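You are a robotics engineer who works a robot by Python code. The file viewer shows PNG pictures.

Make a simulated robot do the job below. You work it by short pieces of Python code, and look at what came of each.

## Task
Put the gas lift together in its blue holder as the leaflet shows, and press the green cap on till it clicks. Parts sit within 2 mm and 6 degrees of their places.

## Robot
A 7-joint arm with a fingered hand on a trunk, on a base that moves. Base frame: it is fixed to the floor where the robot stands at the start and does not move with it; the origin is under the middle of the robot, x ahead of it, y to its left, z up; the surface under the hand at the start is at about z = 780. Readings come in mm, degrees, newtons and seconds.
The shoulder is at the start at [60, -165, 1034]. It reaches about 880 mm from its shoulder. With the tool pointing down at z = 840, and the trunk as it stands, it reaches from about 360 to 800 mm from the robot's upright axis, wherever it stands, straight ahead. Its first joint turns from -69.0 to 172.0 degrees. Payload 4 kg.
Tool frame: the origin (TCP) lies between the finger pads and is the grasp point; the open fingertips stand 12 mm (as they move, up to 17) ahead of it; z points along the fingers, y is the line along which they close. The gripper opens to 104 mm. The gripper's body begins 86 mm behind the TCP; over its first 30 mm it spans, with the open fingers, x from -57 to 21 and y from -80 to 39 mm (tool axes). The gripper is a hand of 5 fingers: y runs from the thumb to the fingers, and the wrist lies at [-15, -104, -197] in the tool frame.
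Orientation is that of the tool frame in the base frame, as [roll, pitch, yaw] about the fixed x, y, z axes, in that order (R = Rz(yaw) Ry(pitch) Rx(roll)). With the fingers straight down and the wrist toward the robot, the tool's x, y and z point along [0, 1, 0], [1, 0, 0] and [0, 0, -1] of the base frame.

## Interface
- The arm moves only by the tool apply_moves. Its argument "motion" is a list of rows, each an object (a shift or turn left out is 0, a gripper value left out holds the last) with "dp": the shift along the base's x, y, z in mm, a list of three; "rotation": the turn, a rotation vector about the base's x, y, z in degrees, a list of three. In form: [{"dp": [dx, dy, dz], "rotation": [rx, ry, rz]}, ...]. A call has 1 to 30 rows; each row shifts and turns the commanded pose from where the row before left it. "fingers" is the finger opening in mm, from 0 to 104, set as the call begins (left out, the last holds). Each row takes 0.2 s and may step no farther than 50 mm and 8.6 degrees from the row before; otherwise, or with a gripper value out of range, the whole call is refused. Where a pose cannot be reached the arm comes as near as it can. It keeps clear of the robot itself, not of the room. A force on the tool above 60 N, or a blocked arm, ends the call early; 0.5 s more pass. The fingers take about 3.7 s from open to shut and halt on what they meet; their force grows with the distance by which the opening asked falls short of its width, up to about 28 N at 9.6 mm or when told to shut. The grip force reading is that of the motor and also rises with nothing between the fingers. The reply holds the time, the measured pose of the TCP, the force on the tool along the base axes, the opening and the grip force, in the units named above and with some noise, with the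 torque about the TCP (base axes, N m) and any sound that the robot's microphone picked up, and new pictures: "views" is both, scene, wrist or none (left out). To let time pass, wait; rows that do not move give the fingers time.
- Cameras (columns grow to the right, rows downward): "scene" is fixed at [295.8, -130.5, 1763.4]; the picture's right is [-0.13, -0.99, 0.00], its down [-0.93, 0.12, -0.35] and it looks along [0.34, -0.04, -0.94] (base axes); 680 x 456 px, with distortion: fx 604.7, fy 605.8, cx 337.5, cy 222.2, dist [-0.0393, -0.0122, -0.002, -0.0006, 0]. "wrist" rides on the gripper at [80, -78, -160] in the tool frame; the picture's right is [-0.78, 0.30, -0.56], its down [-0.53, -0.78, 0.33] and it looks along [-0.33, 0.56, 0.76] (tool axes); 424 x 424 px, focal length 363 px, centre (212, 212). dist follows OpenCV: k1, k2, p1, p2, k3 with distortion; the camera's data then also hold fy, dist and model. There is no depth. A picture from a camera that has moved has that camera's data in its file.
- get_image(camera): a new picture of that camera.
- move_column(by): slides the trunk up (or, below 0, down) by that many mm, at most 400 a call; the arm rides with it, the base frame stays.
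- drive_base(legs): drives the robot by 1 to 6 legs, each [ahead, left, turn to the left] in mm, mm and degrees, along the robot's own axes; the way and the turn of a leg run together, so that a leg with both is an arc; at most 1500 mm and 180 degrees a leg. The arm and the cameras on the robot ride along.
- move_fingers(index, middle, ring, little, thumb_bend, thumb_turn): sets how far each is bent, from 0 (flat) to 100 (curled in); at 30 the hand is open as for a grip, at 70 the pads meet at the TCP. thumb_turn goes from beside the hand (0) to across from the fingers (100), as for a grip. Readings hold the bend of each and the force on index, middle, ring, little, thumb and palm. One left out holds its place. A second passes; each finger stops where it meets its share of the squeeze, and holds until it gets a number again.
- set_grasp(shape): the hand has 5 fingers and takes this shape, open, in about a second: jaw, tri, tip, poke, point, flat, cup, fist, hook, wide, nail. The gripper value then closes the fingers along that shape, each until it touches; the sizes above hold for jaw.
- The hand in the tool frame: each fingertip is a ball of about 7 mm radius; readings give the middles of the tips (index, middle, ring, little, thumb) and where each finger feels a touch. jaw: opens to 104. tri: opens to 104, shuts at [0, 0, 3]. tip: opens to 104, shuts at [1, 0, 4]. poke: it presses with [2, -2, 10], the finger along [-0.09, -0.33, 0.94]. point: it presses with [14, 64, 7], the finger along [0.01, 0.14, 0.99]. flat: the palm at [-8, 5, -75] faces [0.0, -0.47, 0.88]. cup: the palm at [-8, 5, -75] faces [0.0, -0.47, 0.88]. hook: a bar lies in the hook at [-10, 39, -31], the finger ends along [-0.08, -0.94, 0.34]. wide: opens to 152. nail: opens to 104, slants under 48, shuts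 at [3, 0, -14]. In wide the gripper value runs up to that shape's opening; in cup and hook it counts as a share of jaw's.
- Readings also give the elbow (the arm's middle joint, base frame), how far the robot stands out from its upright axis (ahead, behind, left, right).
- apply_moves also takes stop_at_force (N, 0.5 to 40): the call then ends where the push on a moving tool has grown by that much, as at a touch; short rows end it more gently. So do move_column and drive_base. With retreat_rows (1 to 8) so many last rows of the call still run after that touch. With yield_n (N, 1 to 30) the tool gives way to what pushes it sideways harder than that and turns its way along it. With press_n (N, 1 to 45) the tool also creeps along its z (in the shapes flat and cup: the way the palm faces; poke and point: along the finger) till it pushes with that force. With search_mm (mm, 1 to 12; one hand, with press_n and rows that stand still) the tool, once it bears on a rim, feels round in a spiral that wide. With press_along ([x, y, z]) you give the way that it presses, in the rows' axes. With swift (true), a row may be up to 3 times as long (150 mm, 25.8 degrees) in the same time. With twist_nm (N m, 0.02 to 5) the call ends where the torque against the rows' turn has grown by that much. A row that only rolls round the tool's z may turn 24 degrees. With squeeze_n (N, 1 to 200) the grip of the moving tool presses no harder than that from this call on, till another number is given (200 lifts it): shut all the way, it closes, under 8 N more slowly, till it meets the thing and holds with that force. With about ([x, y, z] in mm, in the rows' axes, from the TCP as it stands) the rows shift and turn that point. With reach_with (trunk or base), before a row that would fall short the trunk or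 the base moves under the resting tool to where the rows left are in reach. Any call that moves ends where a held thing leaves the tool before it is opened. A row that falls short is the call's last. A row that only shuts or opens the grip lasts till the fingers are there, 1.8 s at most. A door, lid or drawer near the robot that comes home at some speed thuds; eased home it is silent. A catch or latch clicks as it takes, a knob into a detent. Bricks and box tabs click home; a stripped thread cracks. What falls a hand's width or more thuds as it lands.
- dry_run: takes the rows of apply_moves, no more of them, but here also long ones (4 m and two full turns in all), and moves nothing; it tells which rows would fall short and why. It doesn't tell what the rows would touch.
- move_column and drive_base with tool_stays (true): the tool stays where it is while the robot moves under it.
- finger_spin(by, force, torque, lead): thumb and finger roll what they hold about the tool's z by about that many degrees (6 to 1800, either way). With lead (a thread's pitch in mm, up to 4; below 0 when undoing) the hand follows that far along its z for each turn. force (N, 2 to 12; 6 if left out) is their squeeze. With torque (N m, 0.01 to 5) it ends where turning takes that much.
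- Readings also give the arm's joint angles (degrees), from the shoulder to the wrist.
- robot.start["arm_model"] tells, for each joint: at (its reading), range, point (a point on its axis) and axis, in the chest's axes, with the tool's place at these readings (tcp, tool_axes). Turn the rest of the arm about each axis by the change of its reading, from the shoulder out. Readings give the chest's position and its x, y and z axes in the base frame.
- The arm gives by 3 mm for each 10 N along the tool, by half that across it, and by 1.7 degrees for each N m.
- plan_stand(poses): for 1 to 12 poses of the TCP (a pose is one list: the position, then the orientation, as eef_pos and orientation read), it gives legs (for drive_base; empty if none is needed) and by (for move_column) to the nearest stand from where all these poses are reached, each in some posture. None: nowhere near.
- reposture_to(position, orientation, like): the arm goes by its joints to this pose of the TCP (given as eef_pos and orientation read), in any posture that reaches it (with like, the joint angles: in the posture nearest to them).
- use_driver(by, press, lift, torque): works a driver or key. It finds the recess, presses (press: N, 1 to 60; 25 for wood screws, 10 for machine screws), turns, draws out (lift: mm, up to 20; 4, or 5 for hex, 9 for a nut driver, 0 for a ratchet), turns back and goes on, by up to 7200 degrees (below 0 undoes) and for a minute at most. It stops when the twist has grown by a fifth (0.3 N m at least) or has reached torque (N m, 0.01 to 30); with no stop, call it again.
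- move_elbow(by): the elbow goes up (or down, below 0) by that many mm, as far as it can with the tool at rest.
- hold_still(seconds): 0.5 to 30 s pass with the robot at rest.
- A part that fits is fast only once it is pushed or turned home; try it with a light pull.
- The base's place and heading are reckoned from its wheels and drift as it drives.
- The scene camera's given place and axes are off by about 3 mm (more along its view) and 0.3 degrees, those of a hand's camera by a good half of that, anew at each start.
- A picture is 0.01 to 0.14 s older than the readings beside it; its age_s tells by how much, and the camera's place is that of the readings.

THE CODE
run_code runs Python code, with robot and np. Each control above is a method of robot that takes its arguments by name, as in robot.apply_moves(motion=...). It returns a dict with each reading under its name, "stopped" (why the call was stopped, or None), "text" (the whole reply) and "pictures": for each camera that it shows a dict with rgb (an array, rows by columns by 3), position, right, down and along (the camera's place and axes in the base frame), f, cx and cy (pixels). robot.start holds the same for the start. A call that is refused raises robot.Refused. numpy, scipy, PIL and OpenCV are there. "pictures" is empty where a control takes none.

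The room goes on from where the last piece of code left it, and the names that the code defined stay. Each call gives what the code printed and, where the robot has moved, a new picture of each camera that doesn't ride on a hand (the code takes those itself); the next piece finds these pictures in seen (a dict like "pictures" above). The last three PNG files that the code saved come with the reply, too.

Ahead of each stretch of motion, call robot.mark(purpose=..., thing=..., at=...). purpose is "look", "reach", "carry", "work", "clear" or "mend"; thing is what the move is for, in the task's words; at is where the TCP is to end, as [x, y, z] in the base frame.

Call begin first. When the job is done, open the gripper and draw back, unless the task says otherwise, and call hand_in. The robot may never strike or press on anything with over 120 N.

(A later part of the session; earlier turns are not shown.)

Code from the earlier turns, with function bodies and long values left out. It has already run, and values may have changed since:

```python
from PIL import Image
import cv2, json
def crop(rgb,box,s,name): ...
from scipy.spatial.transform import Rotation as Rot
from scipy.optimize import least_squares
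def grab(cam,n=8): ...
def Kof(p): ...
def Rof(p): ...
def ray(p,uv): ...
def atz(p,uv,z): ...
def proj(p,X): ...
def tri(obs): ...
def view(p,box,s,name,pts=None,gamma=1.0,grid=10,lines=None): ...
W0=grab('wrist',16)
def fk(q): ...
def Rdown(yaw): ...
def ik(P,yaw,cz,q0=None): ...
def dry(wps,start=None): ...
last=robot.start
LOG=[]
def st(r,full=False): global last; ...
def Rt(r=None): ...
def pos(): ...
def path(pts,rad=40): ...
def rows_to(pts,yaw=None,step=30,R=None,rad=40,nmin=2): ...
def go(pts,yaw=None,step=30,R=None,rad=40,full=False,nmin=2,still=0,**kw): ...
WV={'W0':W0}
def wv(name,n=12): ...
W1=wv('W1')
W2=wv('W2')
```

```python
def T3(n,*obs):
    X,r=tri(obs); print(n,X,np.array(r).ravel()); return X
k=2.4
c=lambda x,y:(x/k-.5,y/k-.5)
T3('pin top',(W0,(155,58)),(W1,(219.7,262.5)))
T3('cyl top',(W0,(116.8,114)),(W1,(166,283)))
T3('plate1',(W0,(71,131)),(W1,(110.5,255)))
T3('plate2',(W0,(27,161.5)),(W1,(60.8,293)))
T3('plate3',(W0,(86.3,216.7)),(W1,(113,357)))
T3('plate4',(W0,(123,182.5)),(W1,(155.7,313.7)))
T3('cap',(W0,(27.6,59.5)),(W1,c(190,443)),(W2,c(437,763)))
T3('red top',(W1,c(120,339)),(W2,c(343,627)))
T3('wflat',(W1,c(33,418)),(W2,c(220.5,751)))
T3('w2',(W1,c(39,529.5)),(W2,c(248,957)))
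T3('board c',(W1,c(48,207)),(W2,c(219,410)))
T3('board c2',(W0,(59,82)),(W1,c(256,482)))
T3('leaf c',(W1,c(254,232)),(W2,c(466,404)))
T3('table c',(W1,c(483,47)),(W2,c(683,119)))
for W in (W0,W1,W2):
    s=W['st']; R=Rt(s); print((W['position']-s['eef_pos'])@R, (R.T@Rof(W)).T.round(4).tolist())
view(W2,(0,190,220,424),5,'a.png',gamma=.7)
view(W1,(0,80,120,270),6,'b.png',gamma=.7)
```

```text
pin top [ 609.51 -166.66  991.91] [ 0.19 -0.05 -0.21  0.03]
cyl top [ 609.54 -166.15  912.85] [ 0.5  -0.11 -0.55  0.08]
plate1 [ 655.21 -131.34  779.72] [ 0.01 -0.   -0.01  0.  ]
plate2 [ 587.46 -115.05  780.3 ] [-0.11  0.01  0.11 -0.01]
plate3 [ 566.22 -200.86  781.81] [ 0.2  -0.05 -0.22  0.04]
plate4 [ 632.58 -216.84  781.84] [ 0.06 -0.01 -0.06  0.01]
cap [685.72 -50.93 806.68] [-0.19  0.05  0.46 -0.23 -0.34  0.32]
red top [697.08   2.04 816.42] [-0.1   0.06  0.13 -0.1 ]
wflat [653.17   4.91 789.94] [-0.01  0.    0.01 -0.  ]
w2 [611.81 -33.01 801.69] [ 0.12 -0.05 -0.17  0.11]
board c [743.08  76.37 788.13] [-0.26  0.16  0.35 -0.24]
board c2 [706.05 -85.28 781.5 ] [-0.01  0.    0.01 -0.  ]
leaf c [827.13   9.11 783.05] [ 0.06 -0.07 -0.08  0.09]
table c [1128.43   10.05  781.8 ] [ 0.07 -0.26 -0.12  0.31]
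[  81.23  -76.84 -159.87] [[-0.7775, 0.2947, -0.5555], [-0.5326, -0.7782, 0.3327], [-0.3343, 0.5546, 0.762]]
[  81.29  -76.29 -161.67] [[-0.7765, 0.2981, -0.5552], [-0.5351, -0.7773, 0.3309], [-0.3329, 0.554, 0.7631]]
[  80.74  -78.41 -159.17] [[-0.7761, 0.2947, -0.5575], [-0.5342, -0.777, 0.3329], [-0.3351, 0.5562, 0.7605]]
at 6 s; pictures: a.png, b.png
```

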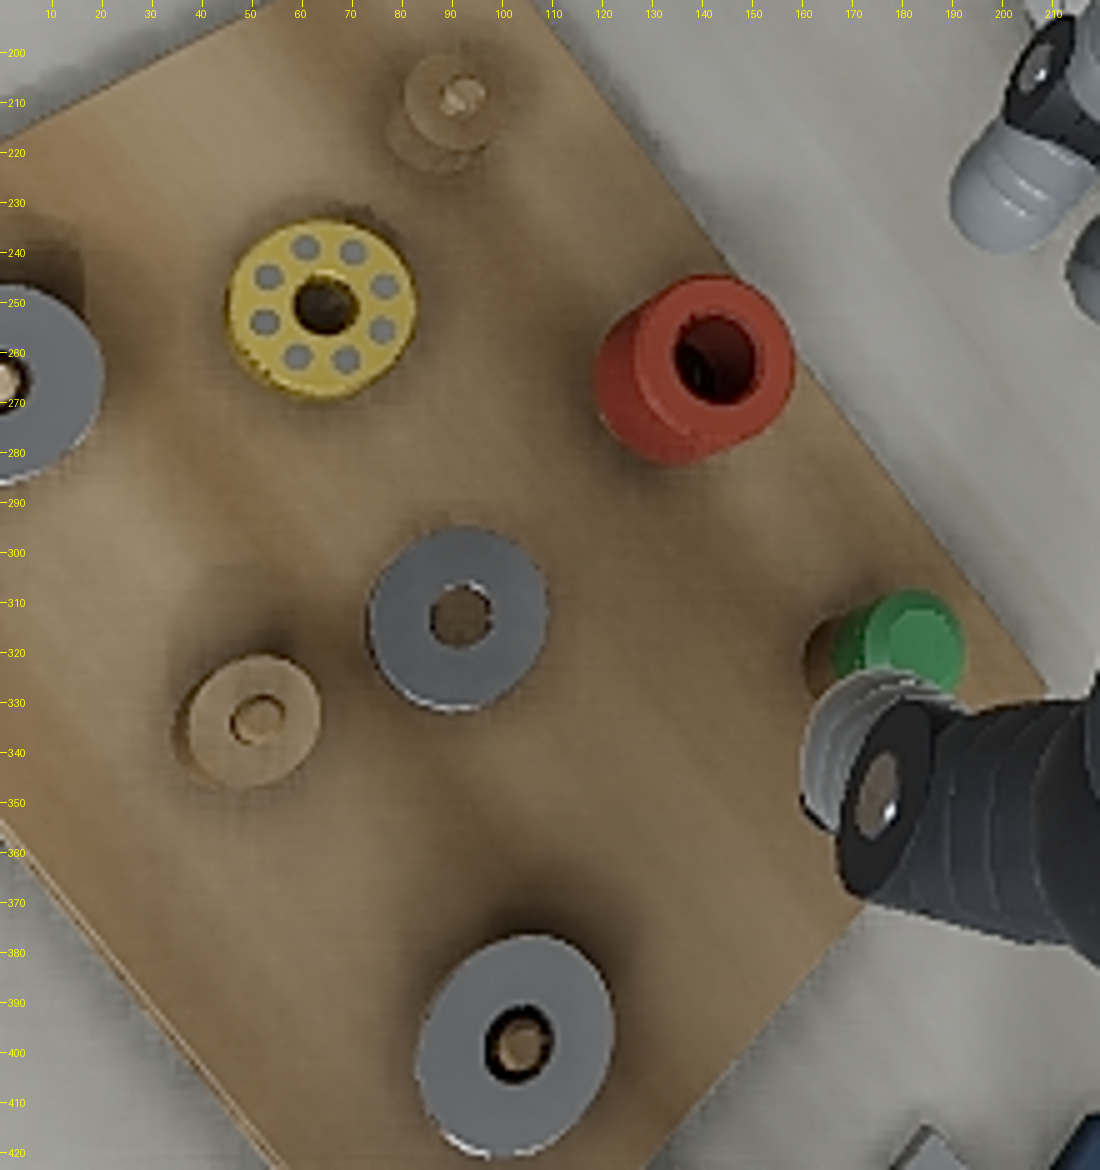

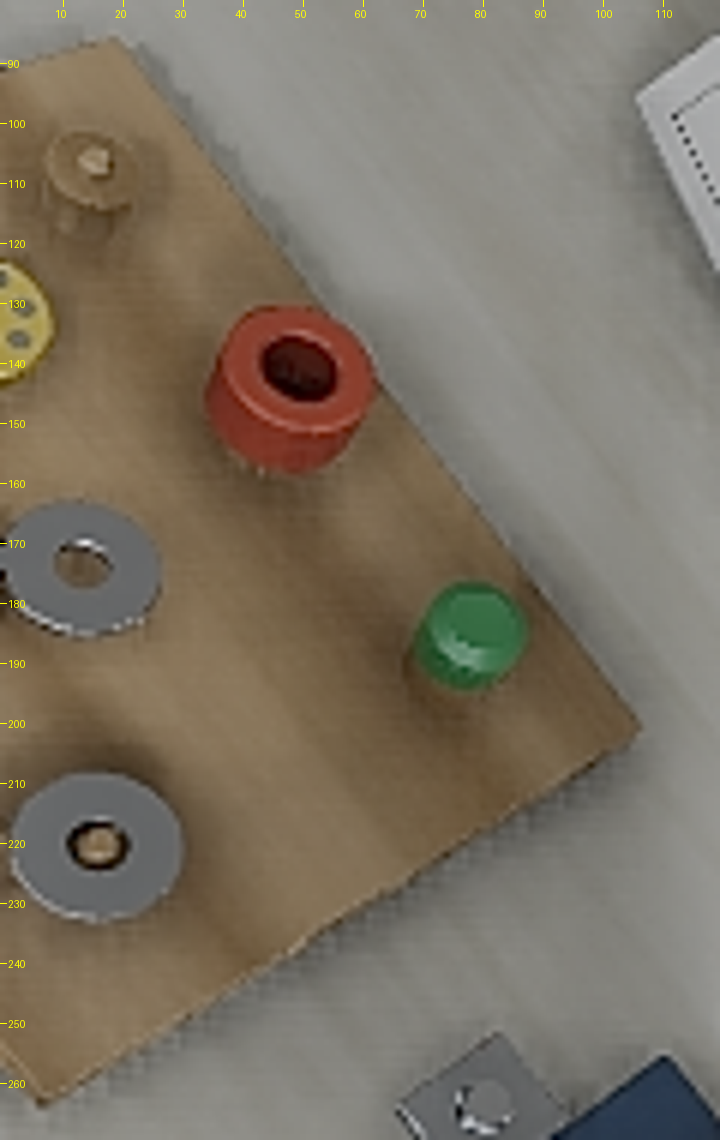

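```python
for i in range(4):
    r=robot.get_image(camera='wrist'); p=r['pictures']['wrist']; print(p['position'],p['along'].round(4).tolist(),r['text'],r['taken'])
print(W2['position'])
from scipy.ndimage import map_coordinates, gaussian_filter
def circ(C,r,a,N=None):
    a=np.radians(a); e=np.c_[np.cos(a),np.sin(a),0*a]
    if N is not None: e=Rot.from_rotvec(np.r_[np.radians(N),0]).apply(e)
    return np.array(C)+r*e
def samp(p,uv): 
    return np.stack([map_coordinates(p['fl'][...,c],[uv[...,1],uv[...,0]],order=3,mode='nearest') for c in range(3)],-1)
def edges(p,C,r,angs,w=2.0,thr=6,N=None):
    a=np.array(angs,float); q=proj(p,circ(C,r,a,N)); t=proj(p,circ(C,r,a+1,N))-proj(p,circ(C,r,a-1,N))
    n=np.c_[t[:,1],-t[:,0]]; n/=np.linalg.norm(n,axis=1)[:,None]
    s=np.arange(-w-.5,w+.51,.1); uv=q[:,None]+s[None,:,None]*n[:,None]
    I=samp(p,uv); g=np.linalg.norm(I[:,10:]-I[:,:-10],axis=2); s2=s[5:-5]
    i=g.argmax(1); ok=(g.max(1)>thr)&(i>0)&(i<len(s2)-1)&(q.min(1)>2)&(q[:,0]<p['fl'].shape[1]-3)&(q[:,1]<p['fl'].shape[0]-3)
    return (q+s2[i][:,None]*n)[ok]
def cres(p,C,r,E,N=None):
    a=np.arange(0,360,1.); q=proj(p,circ(C,r,a,N)); t=np.roll(q,-1,0)-np.roll(q,1,0); n=np.c_[t[:,1],-t[:,0]]; n/=np.linalg.norm(n,axis=1)[:,None]
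    i=((E[:,None]-q[None])**2).sum(2).argmin(1); return ((E-q[i])*n[i]).sum(1)
def az(p,C): d=np.array(C)-p['position']; return np.degrees(np.arctan2(d[1],d[0]))
def far(p,C,h=80): return az(p,C)+np.arange(-h,h+1,5)
def near(p,C,h=80): return az(p,C)+180+np.arange(-h,h+1,5)
ALL=np.arange(0,360,5)
def overlay(p,circs,name=None,s=10,m=12,pts=None,gamma=.7):
    L=[proj(p,circ(c[0],c[1],np.arange(0,361,6),c[2] if len(c)>2 else None)) for c in circs]; A=np.vstack(L)
    box=(int(A[:,0].min()-m),int(A[:,1].min()-m),int(A[:,0].max()+m),int(A[:,1].max()+m))
    return view(p,box,s,name,gamma=gamma,pts=A if pts is None else pts,lines=None if pts is None else L)
def side(ims,name):
    o=Image.new('RGB',(sum(i.width for i in ims),max(i.height for i in ims)));x=0
    for i in ims:o.paste(i,(x,0));x+=i.width
    o.save(name)
def fitcyl(ps,C,r,h,rh=None,fix=(),it=3,w=2.0,verbose=True):
    # C top centre; silhouette: far top arc, near bottom arc; near hole arc on top
    x=np.r_[C,r,h,rh or 0].astype(float); free=[i for i in range(6) if i not in fix and not(i==5 and not rh)]
    for k in range(it):
        obs=[]
        for p in ps:
            C=x[:3]; ww=w if k==0 else 1.2
            obs.append((p,0,edges(p,C,x[3],far(p,C),ww))); obs.append((p,1,edges(p,C-[0,0,x[4]],x[3],near(p,C),ww)))
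            if rh: obs.append((p,2,edges(p,C,x[5],ALL,ww)))
        def f(y):
            z=x.copy();z[free]=y
            return np.concatenate([cres(p,z[:3]-[0,0,z[4]*(t==1)],z[5] if t==2 else z[3],E) for p,t,E in obs if len(E)])
        s=least_squares(f,x[free],loss='soft_l1',f_scale=.25,diff_step=1e-5); x[free]=s.x
    if verbose: print('top',x[:3],'r',x[3].round(2),'h',x[4].round(2),'hole r',x[5].round(2),'res',np.median(abs(s.fun)).round(2))
    return x
def ov(p,x,**k): return overlay(p,[(x[:3],x[3]),(x[:3]-[0,0,x[4]],x[3]),(x[:3],x[5])],**k)
red=fitcyl([W1,W2],[697,2,816.4],12,16,6.2)
wf=fitcyl([W1,W2],[653.2,4.9,790],13,2.5,4.5)
w2=fitcyl([W1,W2],[611.8,-33,801],13,2.5,4.5)
side([ov(W1,red,s=8),ov(W2,red,s=8)],'a.png');side([ov(W1,wf,s=7),ov(W2,wf,s=7),ov(W1,w2,s=7),ov(W2,w2,s=7)],'b.png')
```

```text
[ 581.8   50.4 1062.1] [0.6021, -0.228, -0.7652] taken 
[ 581.8   50.4 1062.1] [0.6021, -0.228, -0.7652] taken 
[ 581.8   50.4 1062.1] [0.6021, -0.228, -0.7652] taken 
[ 581.8   50.4 1062.1] [0.6021, -0.228, -0.7652] taken 
[ 581.8   50.4 1062.1]
top [696.65   1.75 816.73] r 13.01 h 15.27 hole r 6.67 res 0.16
top [652.82   4.65 790.56] r 12.73 h 0.16 hole r 4.44 res 0.23
top [611.94 -33.42 801.49] r 12.83 h 1.31 hole r 4.6 res 0.2
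at 6 s; pictures: a.png, b.png
```

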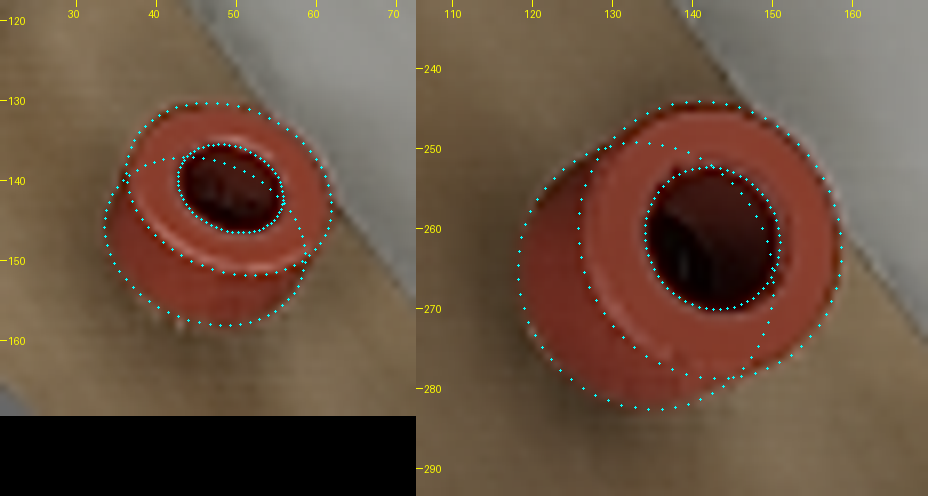

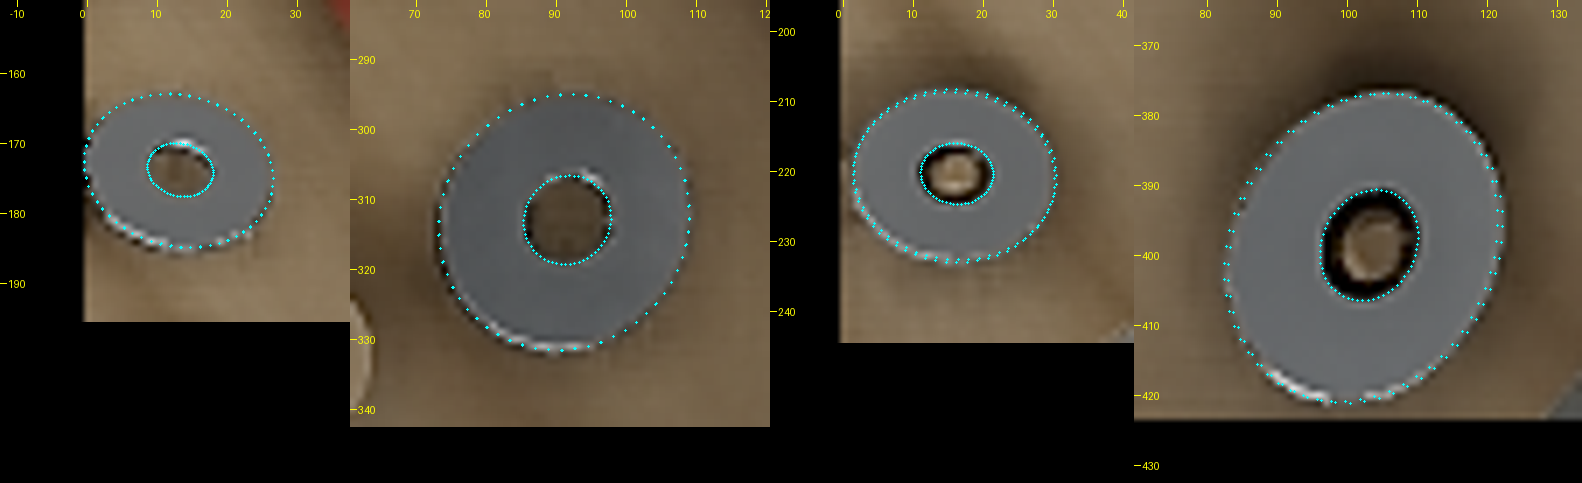

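```python
RCT=Rot.from_matrix([Rt(W['st']).T@Rof(W) for W in (W0,W0,W1,W2)]).mean().as_matrix(); PCT=np.array([81.1,-77.0,-160.1])
def toolpose(p):
    R=Rof(p)@RCT.T; return p['position']-R@PCT,R
def intool(p,X):
    t,R=toolpose(p); return (np.array(X)-t)@R
def fromtool(p,x):
    t,R=toolpose(p); return t+np.array(x)@R.T
for W in (W0,W1,W2):
    t,R=toolpose(W); print(t,Rot.from_matrix(R).as_euler('xyz',degrees=True))
def ball(p,X,r):
    v=X-p['position'];v/=np.linalg.norm(v);a=np.cross(v,[0,0,1]);a/=np.linalg.norm(a);b=np.cross(v,a)
    t=np.radians(np.arange(0,360,10))[:,None]; return proj(p,X+r*(np.cos(t)*a+np.sin(t)*b))
def tips(p): return np.vstack([ball(p,fromtool(p,p['st']['fingertips'][i]),7) for i in (0,1,4)])
view(W2,(150,190,260,360),6,'a.png',pts=tips(W2),gamma=.7)
P=np.array([609.5,-166.5])
def spring(P,zt): return [((*P,zt),3),((*P,zt-2),4),((*P,zt-24),4),((*P,zt-25),6),((*P,zt-79),6),((*P,zt-79),11),((*P,zt-83),14)]
side([overlay(W0,spring(P,992),s=8),overlay(W1,spring(P,992),s=8)],'b.png')
```

```text
[ 457.2  -251.76 1025.63] [-179.91   -0.03   90.04]
[ 569.88 -148.12 1030.11] [179.81   0.39  99.71]
[671.29 -15.26 901.42] [-179.8    -0.22  100.21]
at 6 s; pictures: a.png, b.png
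```

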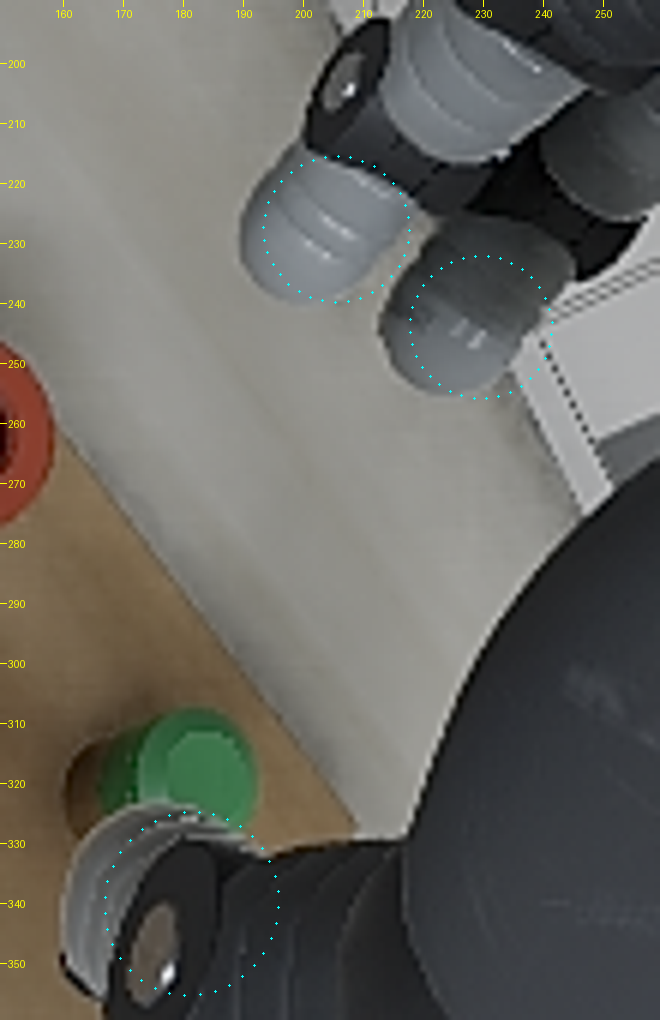

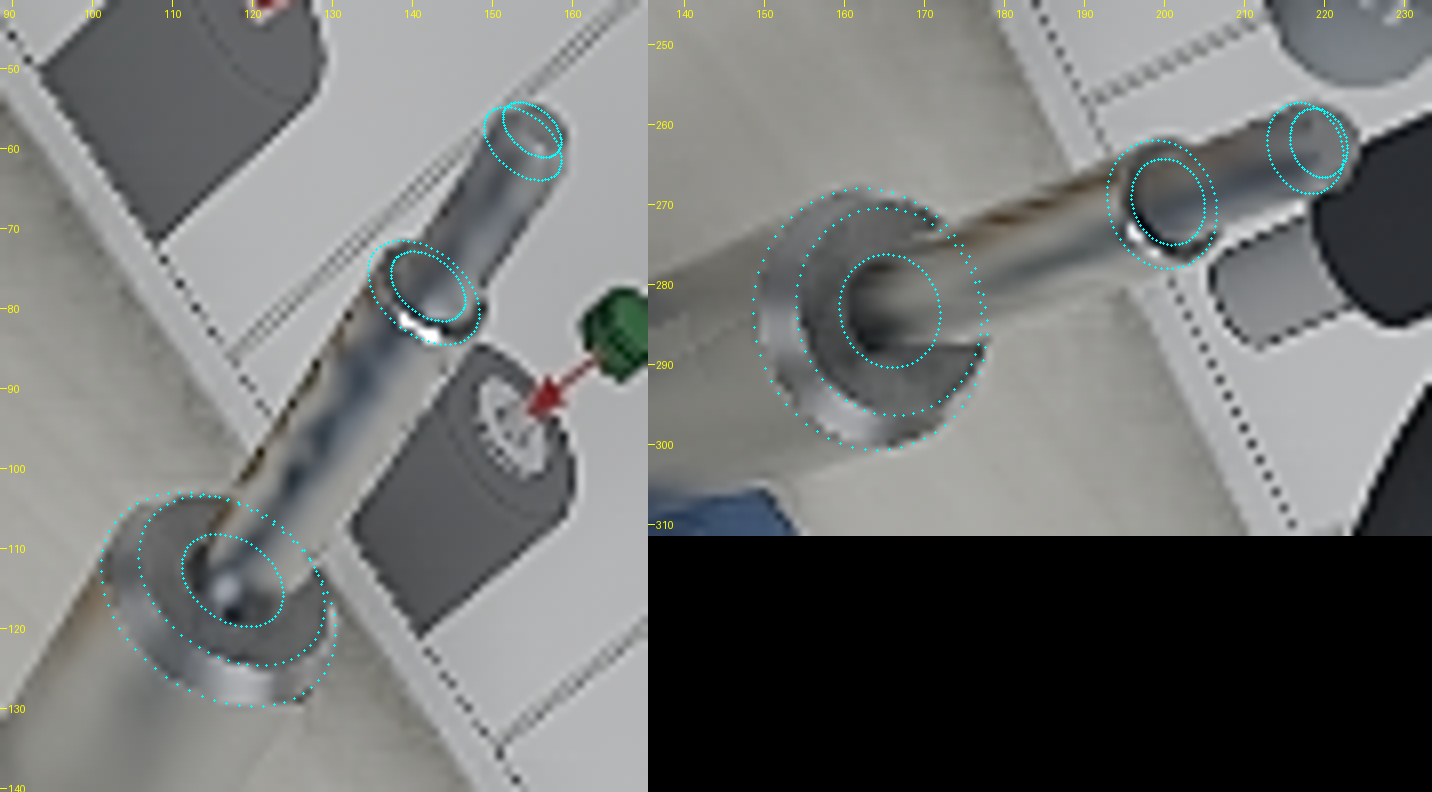

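```python
DC=2.7*RCT[:,0]   # camera offset correction in tool axes
def setcal(p):
    if 'pos0' not in p: p['pos0']=p['position'].copy()
    p['position']=p['pos0']+Rof(p)@RCT.T@DC
def toolpose(p):
    R=Rof(p)@RCT.T; return p['pos0']-R@PCT,R
for W in WV.values(): setcal(W)
def wv(name,n=12):
    p=grab('wrist',n); p['st']={k:v for k,v in last.items() if k!='pictures'}; WV[name]=p; setcal(p)
    t,R=toolpose(p); print(name,'tool by cam',t,Rot.from_matrix(R).as_euler('xyz',degrees=True)); return p
red=fitcyl([W1,W2],red[:3]+[1.2,-1.9,1.5],13,15.3,6.67)
r=go([[693,-2,860],[697.3,-0.3,838]],yaw=100,step=20,still=2,views='wrist')
p=r['pictures']['wrist']; print((p['position']-r['eef_pos'])@Rt(r),p['position'])
W3=wv('W3'); print(W3['pos0'])
red=fitcyl([W1,W2,W3],red[:3],13,15.3,6.67)
view(W3,(0,0,424,424),2.4,'a.png',gamma=.7,grid=20,pts=tips(W3)); ov(W3,red,name='b.png')
```

```text
top [697.76  -0.18 818.31] r 12.98 h 15.29 hole r 6.67 res 0.16
t 7.4 pos [697.9, 0.0, 838.6] ori [179.9, -0.1, 100.1] F [-0.2, -0.9, 0.2] gap 47.6 ff [0.0, 0.1, 0.1, 0.1, 0.0, 0.0] stop None
   > mean force: [0.03, 0.03, -0.01]
   > joints allow a turn about the tool's z of: [90.0, -80.0]
[  79.85  -77.47 -159.8 ] [607.4  64.7 998.4]
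W3 tool by cam [698.09  -0.92 838.38] [179.8   -0.14 100.25]
[607.4  64.7 998.4]
top [697.79  -0.2  818.45] r 13.05 h 14.98 hole r 6.67 res 0.2
at 7 s; pictures: scene, a.png, b.png
```

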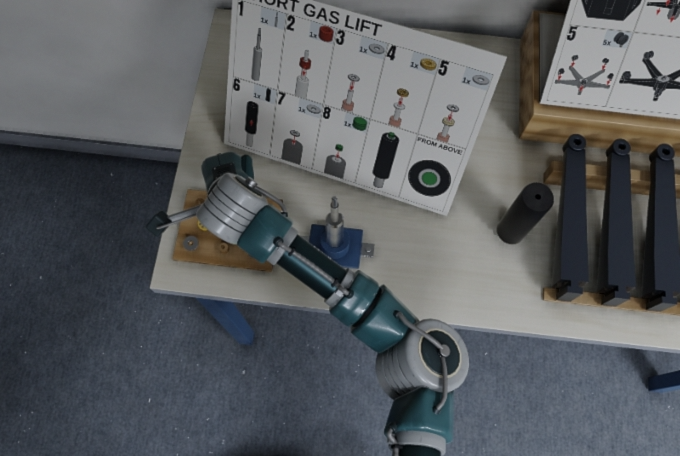

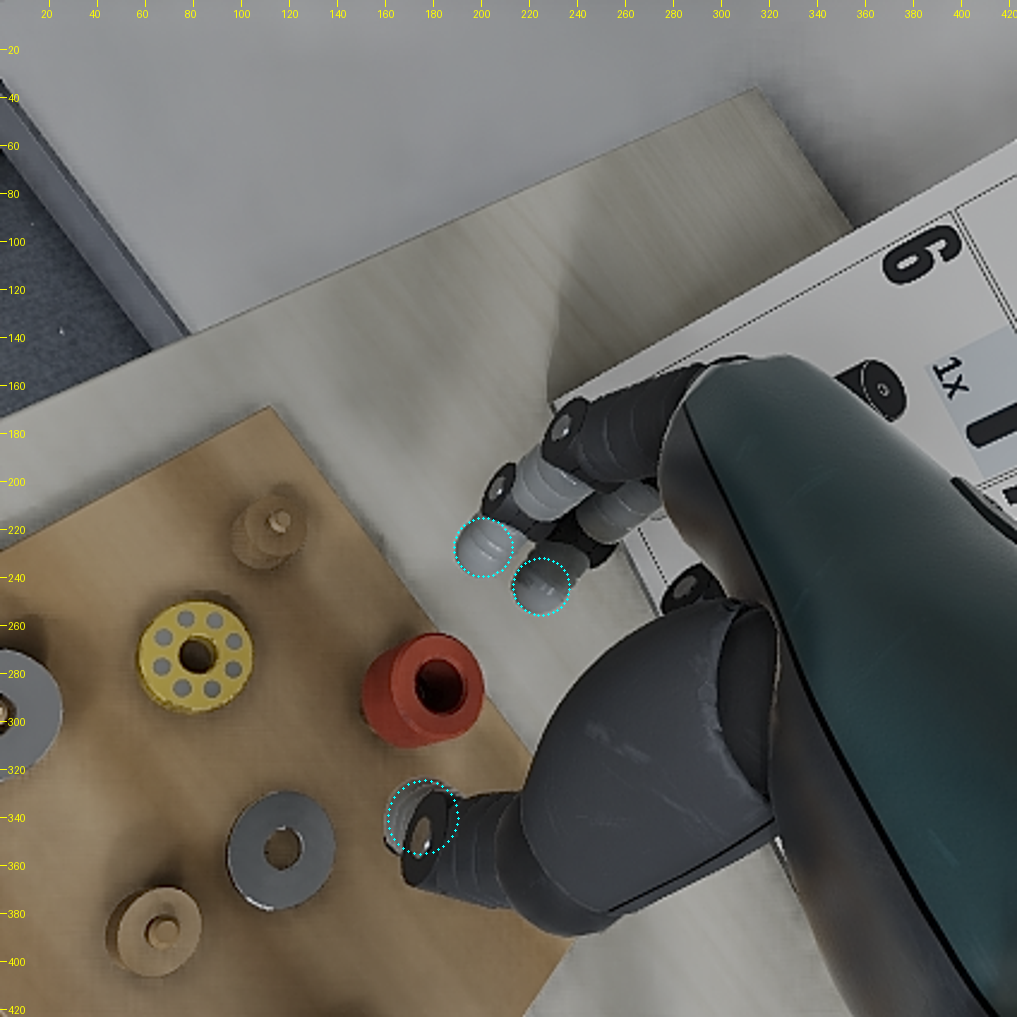

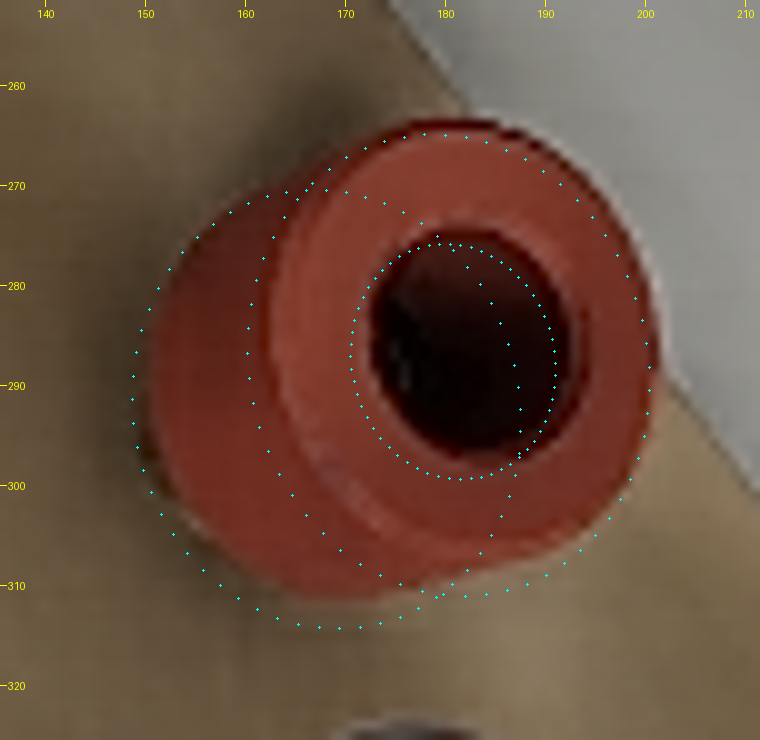

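```python
for i in range(3):
    r=robot.hold_still(seconds=0.5); p=robot.get_image(camera='wrist')['pictures']['wrist']
    print(r['time'],r['eef_pos'],r['orientation'],p['position'],p['along'].round(4).tolist(),p['right'].round(4).tolist(),(p['position']-r['eef_pos'])@Rt(r),r['joint angles'],r['chest position'])
last=r
W3b=wv('W3b')
g=lambda p,b:p['fl'][b[1]:b[3],b[0]:b[2]].mean(2).astype(np.float32)
print(cv2.phaseCorrelate(g(W3,(30,180,158,400)),g(W3b,(30,180,158,400))))
```

```text
7.9 [697.6, 0.8, 837.5] [179.9, -0.1, 100.1] [608.1  65.4 997.4] [0.6065, -0.2276, -0.7619] [0.4276, -0.7145, 0.5539] [  79.57  -76.51 -159.9 ] [74.1, 18.1, -62.5, 74.3, 45.5, -77.0, 38.5] [2.9, -1.2, 1034.4]
8.4 [697.6, 0.9, 837.6] [179.9, -0.1, 100.1] [608.   65.5 997.5] [0.6065, -0.2275, -0.7619] [0.4277, -0.7144, 0.5538] [  79.59  -76.6  -159.9 ] [74.1, 18.1, -62.5, 74.3, 45.5, -77.0, 38.5] [2.9, -1.1, 1034.4]
8.9 [697.6, 0.9, 837.6] [179.9, -0.1, 100.1] [608.1  65.5 997.5] [0.6066, -0.2275, -0.7619] [0.4277, -0.7144, 0.5538] [  79.57  -76.51 -159.9 ] [74.1, 18.1, -62.5, 74.3, 45.5, -77.0, 38.5] [2.9, -1.1, 1034.4]
W3b tool by cam [698.52  -0.03 837.29] [179.87  -0.21 100.21]
((0.6462729660720612, 0.9455449007812717), 0.9470318882995181)
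at 9 s; pictures: scene
```

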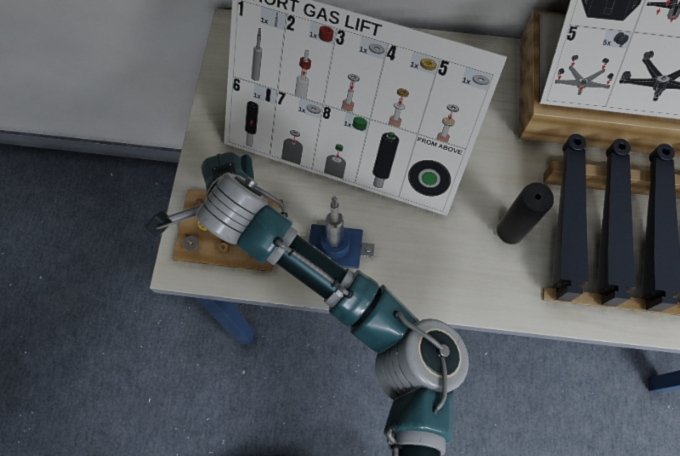

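```python
def fit1(p,x0,w=3.5):
    x=fitcyl([p],x0[:3],x0[3],x0[4],x0[5],fix=(2,3,4,5),w=w,it=2,verbose=False)
    x=fitcyl([p],x[:3],x[3],x[4],x[5],fix=(2,4,5),w=2,it=3,verbose=False); return x
bear0=np.r_[atz(W2,(64.7,250.3),796),13,5,4.6]; wf0=np.r_[wf[:3]+[1.2,-1.9,1.5],12.9,1.3,4.5]
obs={}
for n,x0,vs in [('red',red,['W1','W2','W3','W3b']),('wf',wf0,['W1','W2','W3','W3b']),('bear',bear0,['W2','W3','W3b']),('w2',np.r_[w2[:3]+[1.2,-1.9,1.5],12.9,1.3,4.6],['W1','W2'])]:
    for v in vs:
        x=fit1(WV[v],x0); obs.setdefault(n,{})[v]=proj(WV[v],x[:3])[0]; print(n,v,x,obs[n][v])
obs['pin']={'W0':(155,58),'W1':(219.7,262.5)}
obs['p1']={'W0':(71,131),'W1':(110.5,255)};obs['p3']={'W0':(86.3,216.7),'W1':(113,357)}
obs['bc']={'W1':c(48,207),'W2':c(219,410),'W3':c(269,406)}
obs['tc']={'W1':c(483,47),'W2':c(683,119),'W3':c(756,87)}
obs['lc']={'W1':c(254,232),'W2':c(466,404),'W3':c(549,403)}
def alt(p,mode):
    q={k:p[k] for k in ['f','cx','cy','position','right','down','along']}
    if mode==1:
        R=Rt(p['st']); q['position']=p['st']['eef_pos']+R@(PCT+DC); q['right'],q['down'],q['along']=(R@RCT).T
    if mode==2:
        R=toolpose(p)[1]; q['position']=p['st']['eef_pos']+R@(PCT+DC)
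    return q
for mode in (0,1,2):
    print('mode',mode)
    for n,o in obs.items(): T3(n,*[(alt(WV[v],mode),uv) for v,uv in o.items()])
```

```text
red W1 [697.72  -0.25 818.45  13.11  14.98   6.67] [ 49.47 141.07]
red W2 [697.64  -0.15 818.45  12.96  14.98   6.67] [142.66 261.33]
red W3 [699.4   -0.28 818.45  12.92  14.98   6.67] [182.47 285.4 ]
red W3b [699.46   0.43 818.45  12.85  14.98   6.67] [183.37 285.73]
wf W1 [653.89   2.83 792.06  12.83   1.3    4.5 ] [ 13.17 173.77]
wf W2 [654.07   2.66 792.06  12.56   1.3    4.5 ] [ 91.78 312.87]
wf W3 [655.84   2.49 792.06  12.54   1.3    4.5 ] [117.69 353.43]
wf W3b [656.     3.24 792.06  12.56   1.3    4.5 ] [118.43 353.91]
bear W2 [675.98  46.23 796.    12.3    5.     4.6 ] [ 64.81 250.47]
bear W3 [677.54  46.07 796.    12.54   5.     4.6 ] [ 82.35 272.48]
bear W3b [677.66  46.69 796.    12.48   5.     4.6 ] [ 82.99 272.84]
w2 W1 [612.77 -35.18 802.99  12.82   1.3    4.6 ] [ 15.92 220.43]
w2 W2 [613.21 -35.43 802.99  12.8    1.3    4.6 ] [103.39 398.39]
mode 0
red [698.93  -0.12 817.73] [ 0.52 -0.38  0.53 -1.11 -1.21  0.72 -0.35  1.57]
wf [655.31   2.68 790.88] [ 0.95 -0.26  0.56 -1.26 -1.59  0.76 -0.72  1.81]
bear [678.71  46.06 791.15] [ 1.11 -0.93 -1.08  0.21 -0.34  1.05]
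w2 [612.98 -35.29 803.05] [ 0.26 -0.1  -0.36  0.23]
pin [ 610.94 -168.78  992.92] [ 0.24 -0.07 -0.27  0.04]
p1 [ 656.77 -133.37  780.15] [ 0.05 -0.01 -0.05  0.01]
p3 [ 567.56 -203.07  782.23] [ 0.24 -0.05 -0.26  0.05]
bc [744.4   74.43 790.04] [-0.08 -0.1   0.63 -0.55 -0.67  0.85]
tc [1134.16    8.56  780.51] [ 0.17 -0.2  -0.66  0.12  0.47  0.14]
lc [828.66   7.27 784.19] [ 0.09 -0.1  -0.15 -0.04  0.04  0.2 ]
mode 1
red [700.54  -0.33 814.51] [ 0.6  -0.49  0.06  0.19 -1.21  0.44  0.1   0.33]
wf [656.08   2.67 787.89] [ 0.57 -0.25 -0.02  0.12 -1.2   0.31  0.24  0.2 ]
bear [678.04  47.06 793.36] [ 0.08 -0.06 -0.8   0.11  0.69 -0.03]
w2 [614.1  -35.66 799.6 ] [ 0.48 -0.17 -0.66  0.41]
pin [ 609.24 -168.58  994.02] [-0.24  0.07  0.27 -0.05]
p1 [ 655.54 -133.61  781.82] [ 0.07 -0.01 -0.07  0.01]
p3 [ 567.18 -203.11  782.63] [ 0.1  -0.02 -0.11  0.02]
bc [748.84  75.78 783.49] [ 0.16 -0.24  0.37  0.03 -0.74  0.38]
tc [1140.18    8.12  777.22] [ 0.22 -0.56 -0.46  0.72  0.16 -0.07]
lc [832.27   7.14 780.4 ] [ 0.33 -0.48 -0.27  0.7  -0.22 -0.08]
mode 2
red [700.34  -0.24 814.59] [ 1.1  -0.81 -0.36  0.39 -1.41  0.67 -0.03  0.54]
wf [656.04   2.64 787.57] [ 1.19 -0.49 -0.45  0.38 -1.52  0.49  0.05  0.35]
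bear [678.46  46.96 792.19] [-0.09  0.08 -0.72 -0.    0.84 -0.11]
w2 [613.98 -35.71 799.06] [ 0.91 -0.33 -1.25  0.79]
pin [ 609.35 -168.64  993.92] [-0.41  0.12  0.47 -0.08]
p1 [ 654.76 -133.55  782.87] [-0.2   0.03  0.21 -0.02]
p3 [ 566.66 -202.92  783.75] [-0.02  0.    0.02 -0.  ]
bc [748.32  75.84 783.84] [ 0.69 -0.6  -0.23  0.27 -0.87  0.75]
tc [1135.06    8.93  779.96] [ 0.41 -1.15 -1.08  0.88  0.5   0.55]
lc [831.26   7.46 781.32] [ 0.69 -0.92 -0.8   0.88 -0.18  0.39]
at 9 s; pictures: none, as the robot has not moved
```

```python
HM=np.zeros((424,424),np.uint8)
cv2.fillPoly(HM,[np.array([(175,225),(200,188),(232,158),(300,142),(335,144),(424,205),(424,424),(330,424),(300,385),(235,398),(155,378),(150,320),(170,290)],np.int32)],1)
LM=[]  # landmarks
def up(p):
    if 'up' not in p:
        gI=p['fl'].mean(2).astype(np.float32); p['g']=gI; p['up']=cv2.GaussianBlur(cv2.resize(gI,None,fx=4,fy=4,interpolation=cv2.INTER_CUBIC),(0,0),2.4)
    return p['up']
def Hpl(pa,pb,X,n):
    Ka,_=Kof(pa);Kb,_=Kof(pb);Ra,Rb=Rof(pa),Rof(pb)
    d=n@(X-pa['position']); return Kb@Rb.T@(np.eye(3)+np.outer(pa['position']-pb['position'],n)/d)@Ra@np.linalg.inv(Ka)
def match(l,p,h=8,sr=6):
    ref=WV[l['ref']]; q=proj(p,l['X'])[0]
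    if (l['X']-p['position'])@p['along']<50: return
    u,v=np.round(q).astype(int)
    if min(u,v)<h+sr+1 or max(u,v)>423-h-sr-1 or HM[v-h:v+h+1,u-h:u+h+1].any(): return
    H=Hpl(p,ref,l['X'],l['n'])
    gx=(np.arange((2*h+1)*4)+.5)/4-.5-h; G=np.stack(np.meshgrid(gx+q[0],gx+q[1]),-1)
    M=cv2.perspectiveTransform(G.reshape(-1,1,2),H).reshape(G.shape); M+=l['uv']-cv2.perspectiveTransform(q.reshape(1,1,2),H)[0,0]
    if M.min()<0 or M.max()>423 or HM[M[...,1].astype(int),M[...,0].astype(int)].any(): return
    M=((M+.5)*4-.5).astype(np.float32); T=cv2.remap(up(ref),M[...,0],M[...,1],cv2.INTER_LINEAR)
    S=up(p)[(v-h-sr)*4:(v+h+sr+1)*4,(u-h-sr)*4:(u+h+sr+1)*4]
    C=cv2.matchTemplate(S,T,cv2.TM_CCOEFF_NORMED); j,i=np.unravel_index(C.argmax(),C.shape)
    if C.max()<.92 or min(i,j)<1 or max(i,j)>C.shape[0]-2: return
    gr=np.array([C[j,i+1]-C[j,i-1],C[j+1,i]-C[j-1,i]])/2; xy=(C[j+1,i+1]+C[j-1,i-1]-C[j+1,i-1]-C[j-1,i+1])/4
    Hs=np.array([[C[j,i+1]+C[j,i-1]-2*C[j,i],xy],[xy,C[j+1,i]+C[j-1,i]-2*C[j,i]]]); ev=np.linalg.eigvalsh(-Hs)
    if ev[0]<ev[1]*.1: return
    d=-np.linalg.solve(Hs,gr); return np.array([u-sr+(i+d[0])/4,v-sr+(j+d[1])/4])
LA,LB,LC=np.array([828.6,7.3,784]),np.array([641,-370,782.]),np.array([775,-438,1042.])
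LN=np.cross(LB-LA,LC-LB);LN/=np.linalg.norm(LN)
def addleaf(v,mind=9):
    p=WV[v];up(p); m=(cv2.dilate(HM,np.ones((19,19),np.uint8))==0).astype(np.uint8)
    cs=cv2.goodFeaturesToTrack(cv2.GaussianBlur(p['g'],(0,0),1),150,.03,9,mask=m,blockSize=7)[:,0]
    for uv in cs:
        o,d=ray(p,uv); X=o+d*((LA-o)@LN)/(d@LN); a=(X-LA)@(LB-LA)/((LB-LA)**2).sum()
        if .015<a<.985 and 790<X[2]<1035 and all(np.linalg.norm(l['X']-X)>mind for l in LM): LM.append(dict(ref=v,uv=uv.astype(float),X=X,n=LN,obs={v:uv.astype(float)},leaf=True,name=None))
def addpt(name,v,uv,z): LM.append(dict(ref=v,uv=np.array(uv,float),X=atz(WV[v],uv,z),n=np.array([0,0,1.]),obs={v:np.array(uv,float)},leaf=False,name=name))
def track(vs,sr=6):
    for l in LM:
        if l['ref'] is None or l.get('gone'): continue
        for v in vs:
            if v!=l['ref']:
                m=match(l,WV[v],sr=sr)
                if m is not None: l['obs'][v]=m
                else: l['obs'].pop(v,None)
    print({v:sum(v in l['obs'] and len(l['obs'])>1 for l in LM) for v in vs})
for v in ['W1','W0','W2','W3']: addleaf(v)
for n,uv,z in [('p1',(110.5,255),782),('p2',(60.8,293),782),('p3',(113,357),782),('t1',(82.5,252),781),('t2',(66,265),781),('t3',(139,356),781),('bc',c(48,207),787),('bc2',c(256,482),787),('tc',c(483,47),780)]: addpt(n,'W1',uv,z)
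for n in ['red','wf','bear','w2']:
    LM.append(dict(ref=None,X=tri([(WV[v],uv) for v,uv in obs[n].items()])[0],obs=dict(obs[n]),leaf=False,name=n))
track(list(WV))
side([view(WV[v],(0,0,424,424),1.2,None,pts=[l['obs'][v] for l in LM if v in l['obs'] and len(l['obs'])>1],grid=0) for v in ['W0','W1','W2','W3']],'a.png')
from scipy.sparse import lil_matrix
for p in WV.values(): p['R0']=Rof(p)
def toolpose(p):
    R=Rof(p)@RCT.T; return p['position']-R@(PCT+DC),R
RB=np.zeros(3)
def prior(p):
    R=p['R0']@RCT.T; a=p['pos0']+R@DC
    return a
def BA(vs=None):
    global RB,LA,LN
    vs=vs or [v for v in WV if sum(v in l['obs'] for l in LM)>=3]
    L=[l for l in LM if sum(v in vs for v in l['obs'])>1]; nv=len(vs)
    oi=np.array([(vs.index(v),j) for j,l in enumerate(L) for v in l['obs'] if v in vs]); ou=np.array([l['obs'][v] for l in L for v in l['obs'] if v in vs],float)
    P0=np.array([prior(WV[v]) for v in vs]); R0=np.array([WV[v]['R0'] for v in vs]); X0=np.array([l['X'] for l in L]); lf=np.array([l['leaf'] for l in L])
    e1=np.cross(LN,[0,0,1]);e1/=np.linalg.norm(e1);e2=np.cross(LN,e1)
    def un(x):
        c_=x[6:6+6*nv].reshape(nv,6); R=R0@Rot.from_rotvec(np.radians(c_[:,3:]+x[:3])).as_matrix()
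        return c_,P0+c_[:,:3],R,X0+x[6+6*nv:].reshape(-1,3)
    def f(x):
        c_,P,R,X=un(x); d=np.einsum('ni,nij->nj',X[oi[:,1]]-P[oi[:,0]],R[oi[:,0]])
        r=((d[:,:2]/d[:,2:]*W0['f']+212-ou)/.2); r=r/(1+(r**2).sum(1,keepdims=True)/4)**.3
        return np.r_[r.ravel(),(c_[:,:3]/.9).ravel(),(c_[:,3:]/.12).ravel(),x[:3]/.25,((X[lf]-LA)@(LN+x[3]*.01*e1+x[4]*.01*e2)-x[5])/.3]
    x=np.zeros(6+6*nv+3*len(L))
    for it in range(12):
        r=f(x); J=np.array([(f(x+1e-4*np.eye(1,len(x),i)[0])-r)/1e-4 for i in range(len(x))]).T
        dx=np.linalg.solve(J.T@J+1e-3*np.eye(len(x)),-J.T@r); x+=dx
        if abs(dx[:6+6*nv]).max()<.01: break
    c_,P,R,X=un(x); RB=x[:3]; n=LN+x[3]*.01*e1+x[4]*.01*e2; LA=LA+LN*x[5]; LN=n/np.linalg.norm(n)
    for i,v in enumerate(vs):
        WV[v]['position']=P[i]; WV[v]['right'],WV[v]['down'],WV[v]['along']=R[i].T; print(v,c_[i],'tool-eef',toolpose(WV[v])[0]-WV[v]['st']['eef_pos'])
    for l,Xi in zip(L,X):
        l['X']=Xi
        if l['leaf']: l['n']=LN
    print('mount',RB,'res px',np.median(abs(f(x)[:2*len(ou)]))*.2); print({l['name']:l['X'].round(1).tolist() for l in L if l['name']})
BA(); track(list(WV),4); BA()
```

```text
{'W0': 13, 'W1': 20, 'W2': 8, 'W3': 6, 'W3b': 6}
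W0 [ 0.11 -0.17  0.18  0.04  0.   -0.07] tool-eef [ 0.62 -0.37  0.28]
W1 [ 0.08 -0.05 -0.2  -0.02  0.05 -0.08] tool-eef [ 0.94 -0.07  1.62]
W2 [ 0.78  0.03  0.09  0.02 -0.02  0.03] tool-eef [ 0.14 -0.94 -0.31]
W3 [-0.39  0.35 -0.16 -0.01 -0.01  0.06] tool-eef [ 0.08 -0.85 -0.11]
W3b [-0.6  -0.18  0.11 -0.02  0.02  0.08] tool-eef [ 0.62 -1.48  0.1 ]
mount [0.04 0.19 0.12] res px 0.03634004761777097
{'p1': [657.6, -134.6, 781.8], 'p2': [589.9, -118.0, 781.3], 'p3': [568.9, -204.3, 782.4], 't1': [640.1, -107.7, 780.1], 'bc': [755.4, 78.9, 773.0], 'bc2': [709.4, -88.7, 782.2], 'red': [700.4, -0.9, 816.5], 'wf': [656.4, 2.1, 789.9], 'bear': [678.5, 46.0, 793.8], 'w2': [614.8, -36.1, 801.2]}
{'W0': 13, 'W1': 20, 'W2': 8, 'W3': 6, 'W3b': 6}
W0 [-1.11 -0.35 -0.82 -0.2  -0.07 -0.12] tool-eef [-3.35  0.21 -2.37]
W1 [ 1.4   0.52 -0.03  0.12  0.05 -0.02] tool-eef [0.53 1.45 0.45]
W2 [ 0.84  0.29 -0.16  0.07 -0.03 -0.03] tool-eef [-1.8   0.06 -1.93]
W3 [-1.18  0.59 -0.09 -0.04 -0.07  0.07] tool-eef [-2.96  0.12 -1.56]
W3b [-1.62  0.18  0.37 -0.04  0.01  0.11] tool-eef [-2.57 -0.48 -1.06]
mount [-0.4  -0.47  0.03] res px 0.8207279504573546
{'p1': [732.4, -197.1, 804.5], 'p2': [666.3, -176.7, 792.8], 'p3': [633.1, -260.5, 805.6], 't1': [718.8, -169.2, 796.0], 'bc': [747.2, 79.7, 777.4], 'bc2': [784.1, -148.2, 804.5], 'red': [695.4, 1.2, 817.9], 'wf': [651.8, 4.2, 792.1], 'bear': [673.5, 47.5, 796.2], 'w2': [664.7, -54.5, 781.5]}
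at 9 s; pictures: none, as the robot has not moved
```

```python
def reset():
    global LA,LN
    for p in WV.values():
        p['position']=prior(p); p['right'],p['down'],p['along']=p['R0'].T; p.pop('up',None)
    LA=np.array([828.6,7.3,784]);LN=np.cross(LB-LA,LC-LB);LN/=np.linalg.norm(LN); LM.clear()
reset()
def up(p):
    if 'up' not in p:
        gI=p['fl'].mean(2).astype(np.float32); p['g']=gI; p['up']=cv2.GaussianBlur(cv2.resize(gI,None,fx=4,fy=4,interpolation=cv2.INTER_CUBIC),(0,0),3.6)
    return p['up']
def addleaf(v,mind=9):
    p=WV[v];up(p); m=(cv2.dilate(HM,np.ones((19,19),np.uint8))==0).astype(np.uint8)
    cs=cv2.goodFeaturesToTrack(cv2.GaussianBlur(p['g'],(0,0),1.2),400,.008,9,mask=m,blockSize=7)[:,0]
    for uv in cs:
        o,d=ray(p,uv); X=o+d*((LA-o)@LN)/(d@LN); a=(X-LA)@(LB-LA)/((LB-LA)**2).sum()
        if .01<a<.99 and 786<X[2]<1035 and all(np.linalg.norm(l['X']-X)>mind for l in LM): LM.append(dict(ref=v,uv=uv.astype(float),X=X,n=LN,obs={v:uv.astype(float)},leaf=True,name=None))
def BA(vs=None,quiet=0):
    global RB,LA,LN
    vs=vs or [v for v in WV if sum(v in l['obs'] for l in LM)>=3]
    L=[l for l in LM if sum(v in vs for v in l['obs'])>1]; nv=len(vs)
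    oi=np.array([(vs.index(v),j) for j,l in enumerate(L) for v in l['obs'] if v in vs]); ou=np.array([l['obs'][v] for l in L for v in l['obs'] if v in vs],float)
    P0=np.array([prior(WV[v]) for v in vs]); R0=np.array([WV[v]['R0'] for v in vs]); X0=np.array([l['X'] for l in L]); lf=np.array([l['leaf'] for l in L])
    e1=np.cross(LN,[0,0,1]);e1/=np.linalg.norm(e1);e2=np.cross(LN,e1); nc=6+6*nv
    def un(x):
        c_=x[6:nc].reshape(nv,6); R=R0@Rot.from_rotvec(np.radians(c_[:,3:]+x[:3])).as_matrix()
        return c_,P0+c_[:,:3],R,X0+x[nc:].reshape(-1,3)
    wt=np.ones((len(ou),1))
    def rp(x):
        c_,P,R,X=un(x); d=np.einsum('ni,nij->nj',X[oi[:,1]]-P[oi[:,0]],R[oi[:,0]]); return d[:,:2]/d[:,2:]*W0['f']+212-ou,c_,X
    def f(x):
        r,c_,X=rp(x)
        return np.r_[(r*wt/.2).ravel(),(c_[:,:3]/.9).ravel(),(c_[:,3:]/.12).ravel(),x[:3]/.25,((X[lf]-LA)@(LN+x[3]*.01*e1+x[4]*.01*e2)-x[5])/.3,x[nc:]/30]
    own=np.r_[np.repeat(oi[:,1],2),-np.ones(6*nv+3,int),np.where(lf)[0],np.repeat(np.arange(len(L)),3)]; rr=np.where(own>=0)[0]
    x=np.zeros(nc+3*len(L))
    for it in range(12):
        if it>1: wt=1/np.sqrt(1+(rp(x)[0]**2).sum(1,keepdims=True)/.35**2)
        r=f(x); J=np.zeros((len(r),len(x)))
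        for i in range(nc): y=x.copy();y[i]+=1e-4;J[:,i]=(f(y)-r)/1e-4
        for k_ in range(3): y=x.copy();y[nc+k_::3]+=1e-4;J[rr,nc+3*own[rr]+k_]=((f(y)-r)/1e-4)[rr]
        x+=np.linalg.solve(J.T@J+1e-3*np.eye(len(x)),-J.T@r)
    c_,P,R,X=un(x); RB=x[:3]; n=LN+x[3]*.01*e1+x[4]*.01*e2; LA=LA+LN*x[5]; LN=n/np.linalg.norm(n)
    for i,v in enumerate(vs):
        WV[v]['position']=P[i]; WV[v]['right'],WV[v]['down'],WV[v]['along']=R[i].T
        if i>=nv-(quiet or nv): print(v,c_[i],'tool-eef',toolpose(WV[v])[0]-WV[v]['st']['eef_pos'])
    for l,Xi in zip(L,X): l['X']=Xi
    for l in LM:
        if l['leaf']:
            l['n']=LN
            if len(l['obs'])<2: o,d=ray(WV[l['ref']],l['uv']); l['X']=o+d*((LA-o)@LN)/(d@LN)
    print('mount',RB,'res px',np.median(abs(rp(x)[0])).round(3),np.percentile(abs(rp(x)[0]),95).round(2)); print({l['name']:l['X'].round(1).tolist() for l in L if l['name']})
for v in ['W1','W0','W2','W3']: addleaf(v)
for n,uv,z in [('p1',(110.5,255),782),('p2',(60.8,293),782),('p3',(113,357),782),('t1',(82.5,252),781),('t2',(66,265),781),('t3',(139,356),781),('bc',c(48,207),785),('bc2',c(256,482),785),('tc',c(483,47),780)]: addpt(n,'W1',uv,z)
for n in ['red','wf','bear','w2']:
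    LM.append(dict(ref=None,X=tri([(WV[v],uv) for v,uv in obs[n].items()])[0],obs=dict(obs[n]),leaf=False,name=n))
print(len(LM)); track(list(WV),8); BA(); track(list(WV),4); BA()
side([view(WV[v],(0,0,424,424),1.2,None,pts=[l['obs'][v] for l in LM if v in l['obs'] and len(l['obs'])>1],grid=0) for v in ['W0','W1','W3']],'a.png')
```

```text
151
{'W0': 14, 'W1': 21, 'W2': 8, 'W3': 6, 'W3b': 6}
W0 [ 0.06 -0.14  0.23  0.04  0.01 -0.06] tool-eef [ 0.48 -0.43  0.32]
W1 [ 0.2  -0.22 -0.4  -0.05  0.04 -0.02] tool-eef [ 0.86 -0.35  1.36]
W2 [0.66 0.09 0.27 0.03 0.01 0.04] tool-eef [-0.01 -1.02 -0.09]
W3 [-0.28  0.29 -0.2  -0.01 -0.05  0.05] tool-eef [ 0.07 -0.91 -0.23]
W3b [-0.67  0.01  0.11 -0.01  0.04  0.01] tool-eef [ 0.54 -1.45  0.17]
mount [-0.    0.19  0.11] res px 0.025 0.18
{'p1': [657.2, -134.9, 782.0], 'p2': [589.7, -118.3, 781.0], 'p3': [568.4, -204.5, 782.6], 't1': [639.9, -108.1, 779.9], 't3': [584.6, -229.1, 784.3], 'bc': [755.8, 78.6, 772.6], 'bc2': [709.1, -89.1, 782.0], 'red': [700.8, -1.3, 815.6], 'wf': [656.5, 1.8, 789.1], 'bear': [678.8, 45.9, 792.8], 'w2': [614.8, -36.4, 800.8]}
{'W0': 14, 'W1': 21, 'W2': 8, 'W3': 6, 'W3b': 6}
W0 [ 0.06 -0.15  0.25  0.04  0.01 -0.06] tool-eef [ 0.49 -0.46  0.36]
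W1 [ 0.19 -0.22 -0.4  -0.05  0.04 -0.02] tool-eef [ 0.87 -0.37  1.38]
W2 [0.66 0.08 0.27 0.03 0.01 0.04] tool-eef [ 0.02 -1.04 -0.07]
W3 [-0.26  0.29 -0.22 -0.01 -0.05  0.05] tool-eef [ 0.11 -0.93 -0.22]
W3b [-0.65 -0.    0.1  -0.01  0.04  0.01] tool-eef [ 0.58 -1.47  0.17]
mount [0.   0.2  0.11] res px 0.022 0.18
{'p1': [657.2, -134.9, 781.9], 'p2': [589.7, -118.3, 781.0], 'p3': [568.5, -204.5, 782.6], 't1': [639.9, -108.1, 779.8], 't3': [584.6, -229.1, 784.4], 'bc': [755.9, 78.5, 772.6], 'bc2': [709.2, -89.2, 782.0], 'red': [700.8, -1.3, 815.5], 'wf': [656.5, 1.8, 789.1], 'bear': [678.8, 45.8, 792.7], 'w2': [614.8, -36.4, 800.8]}
at 9 s; pictures: a.png
```

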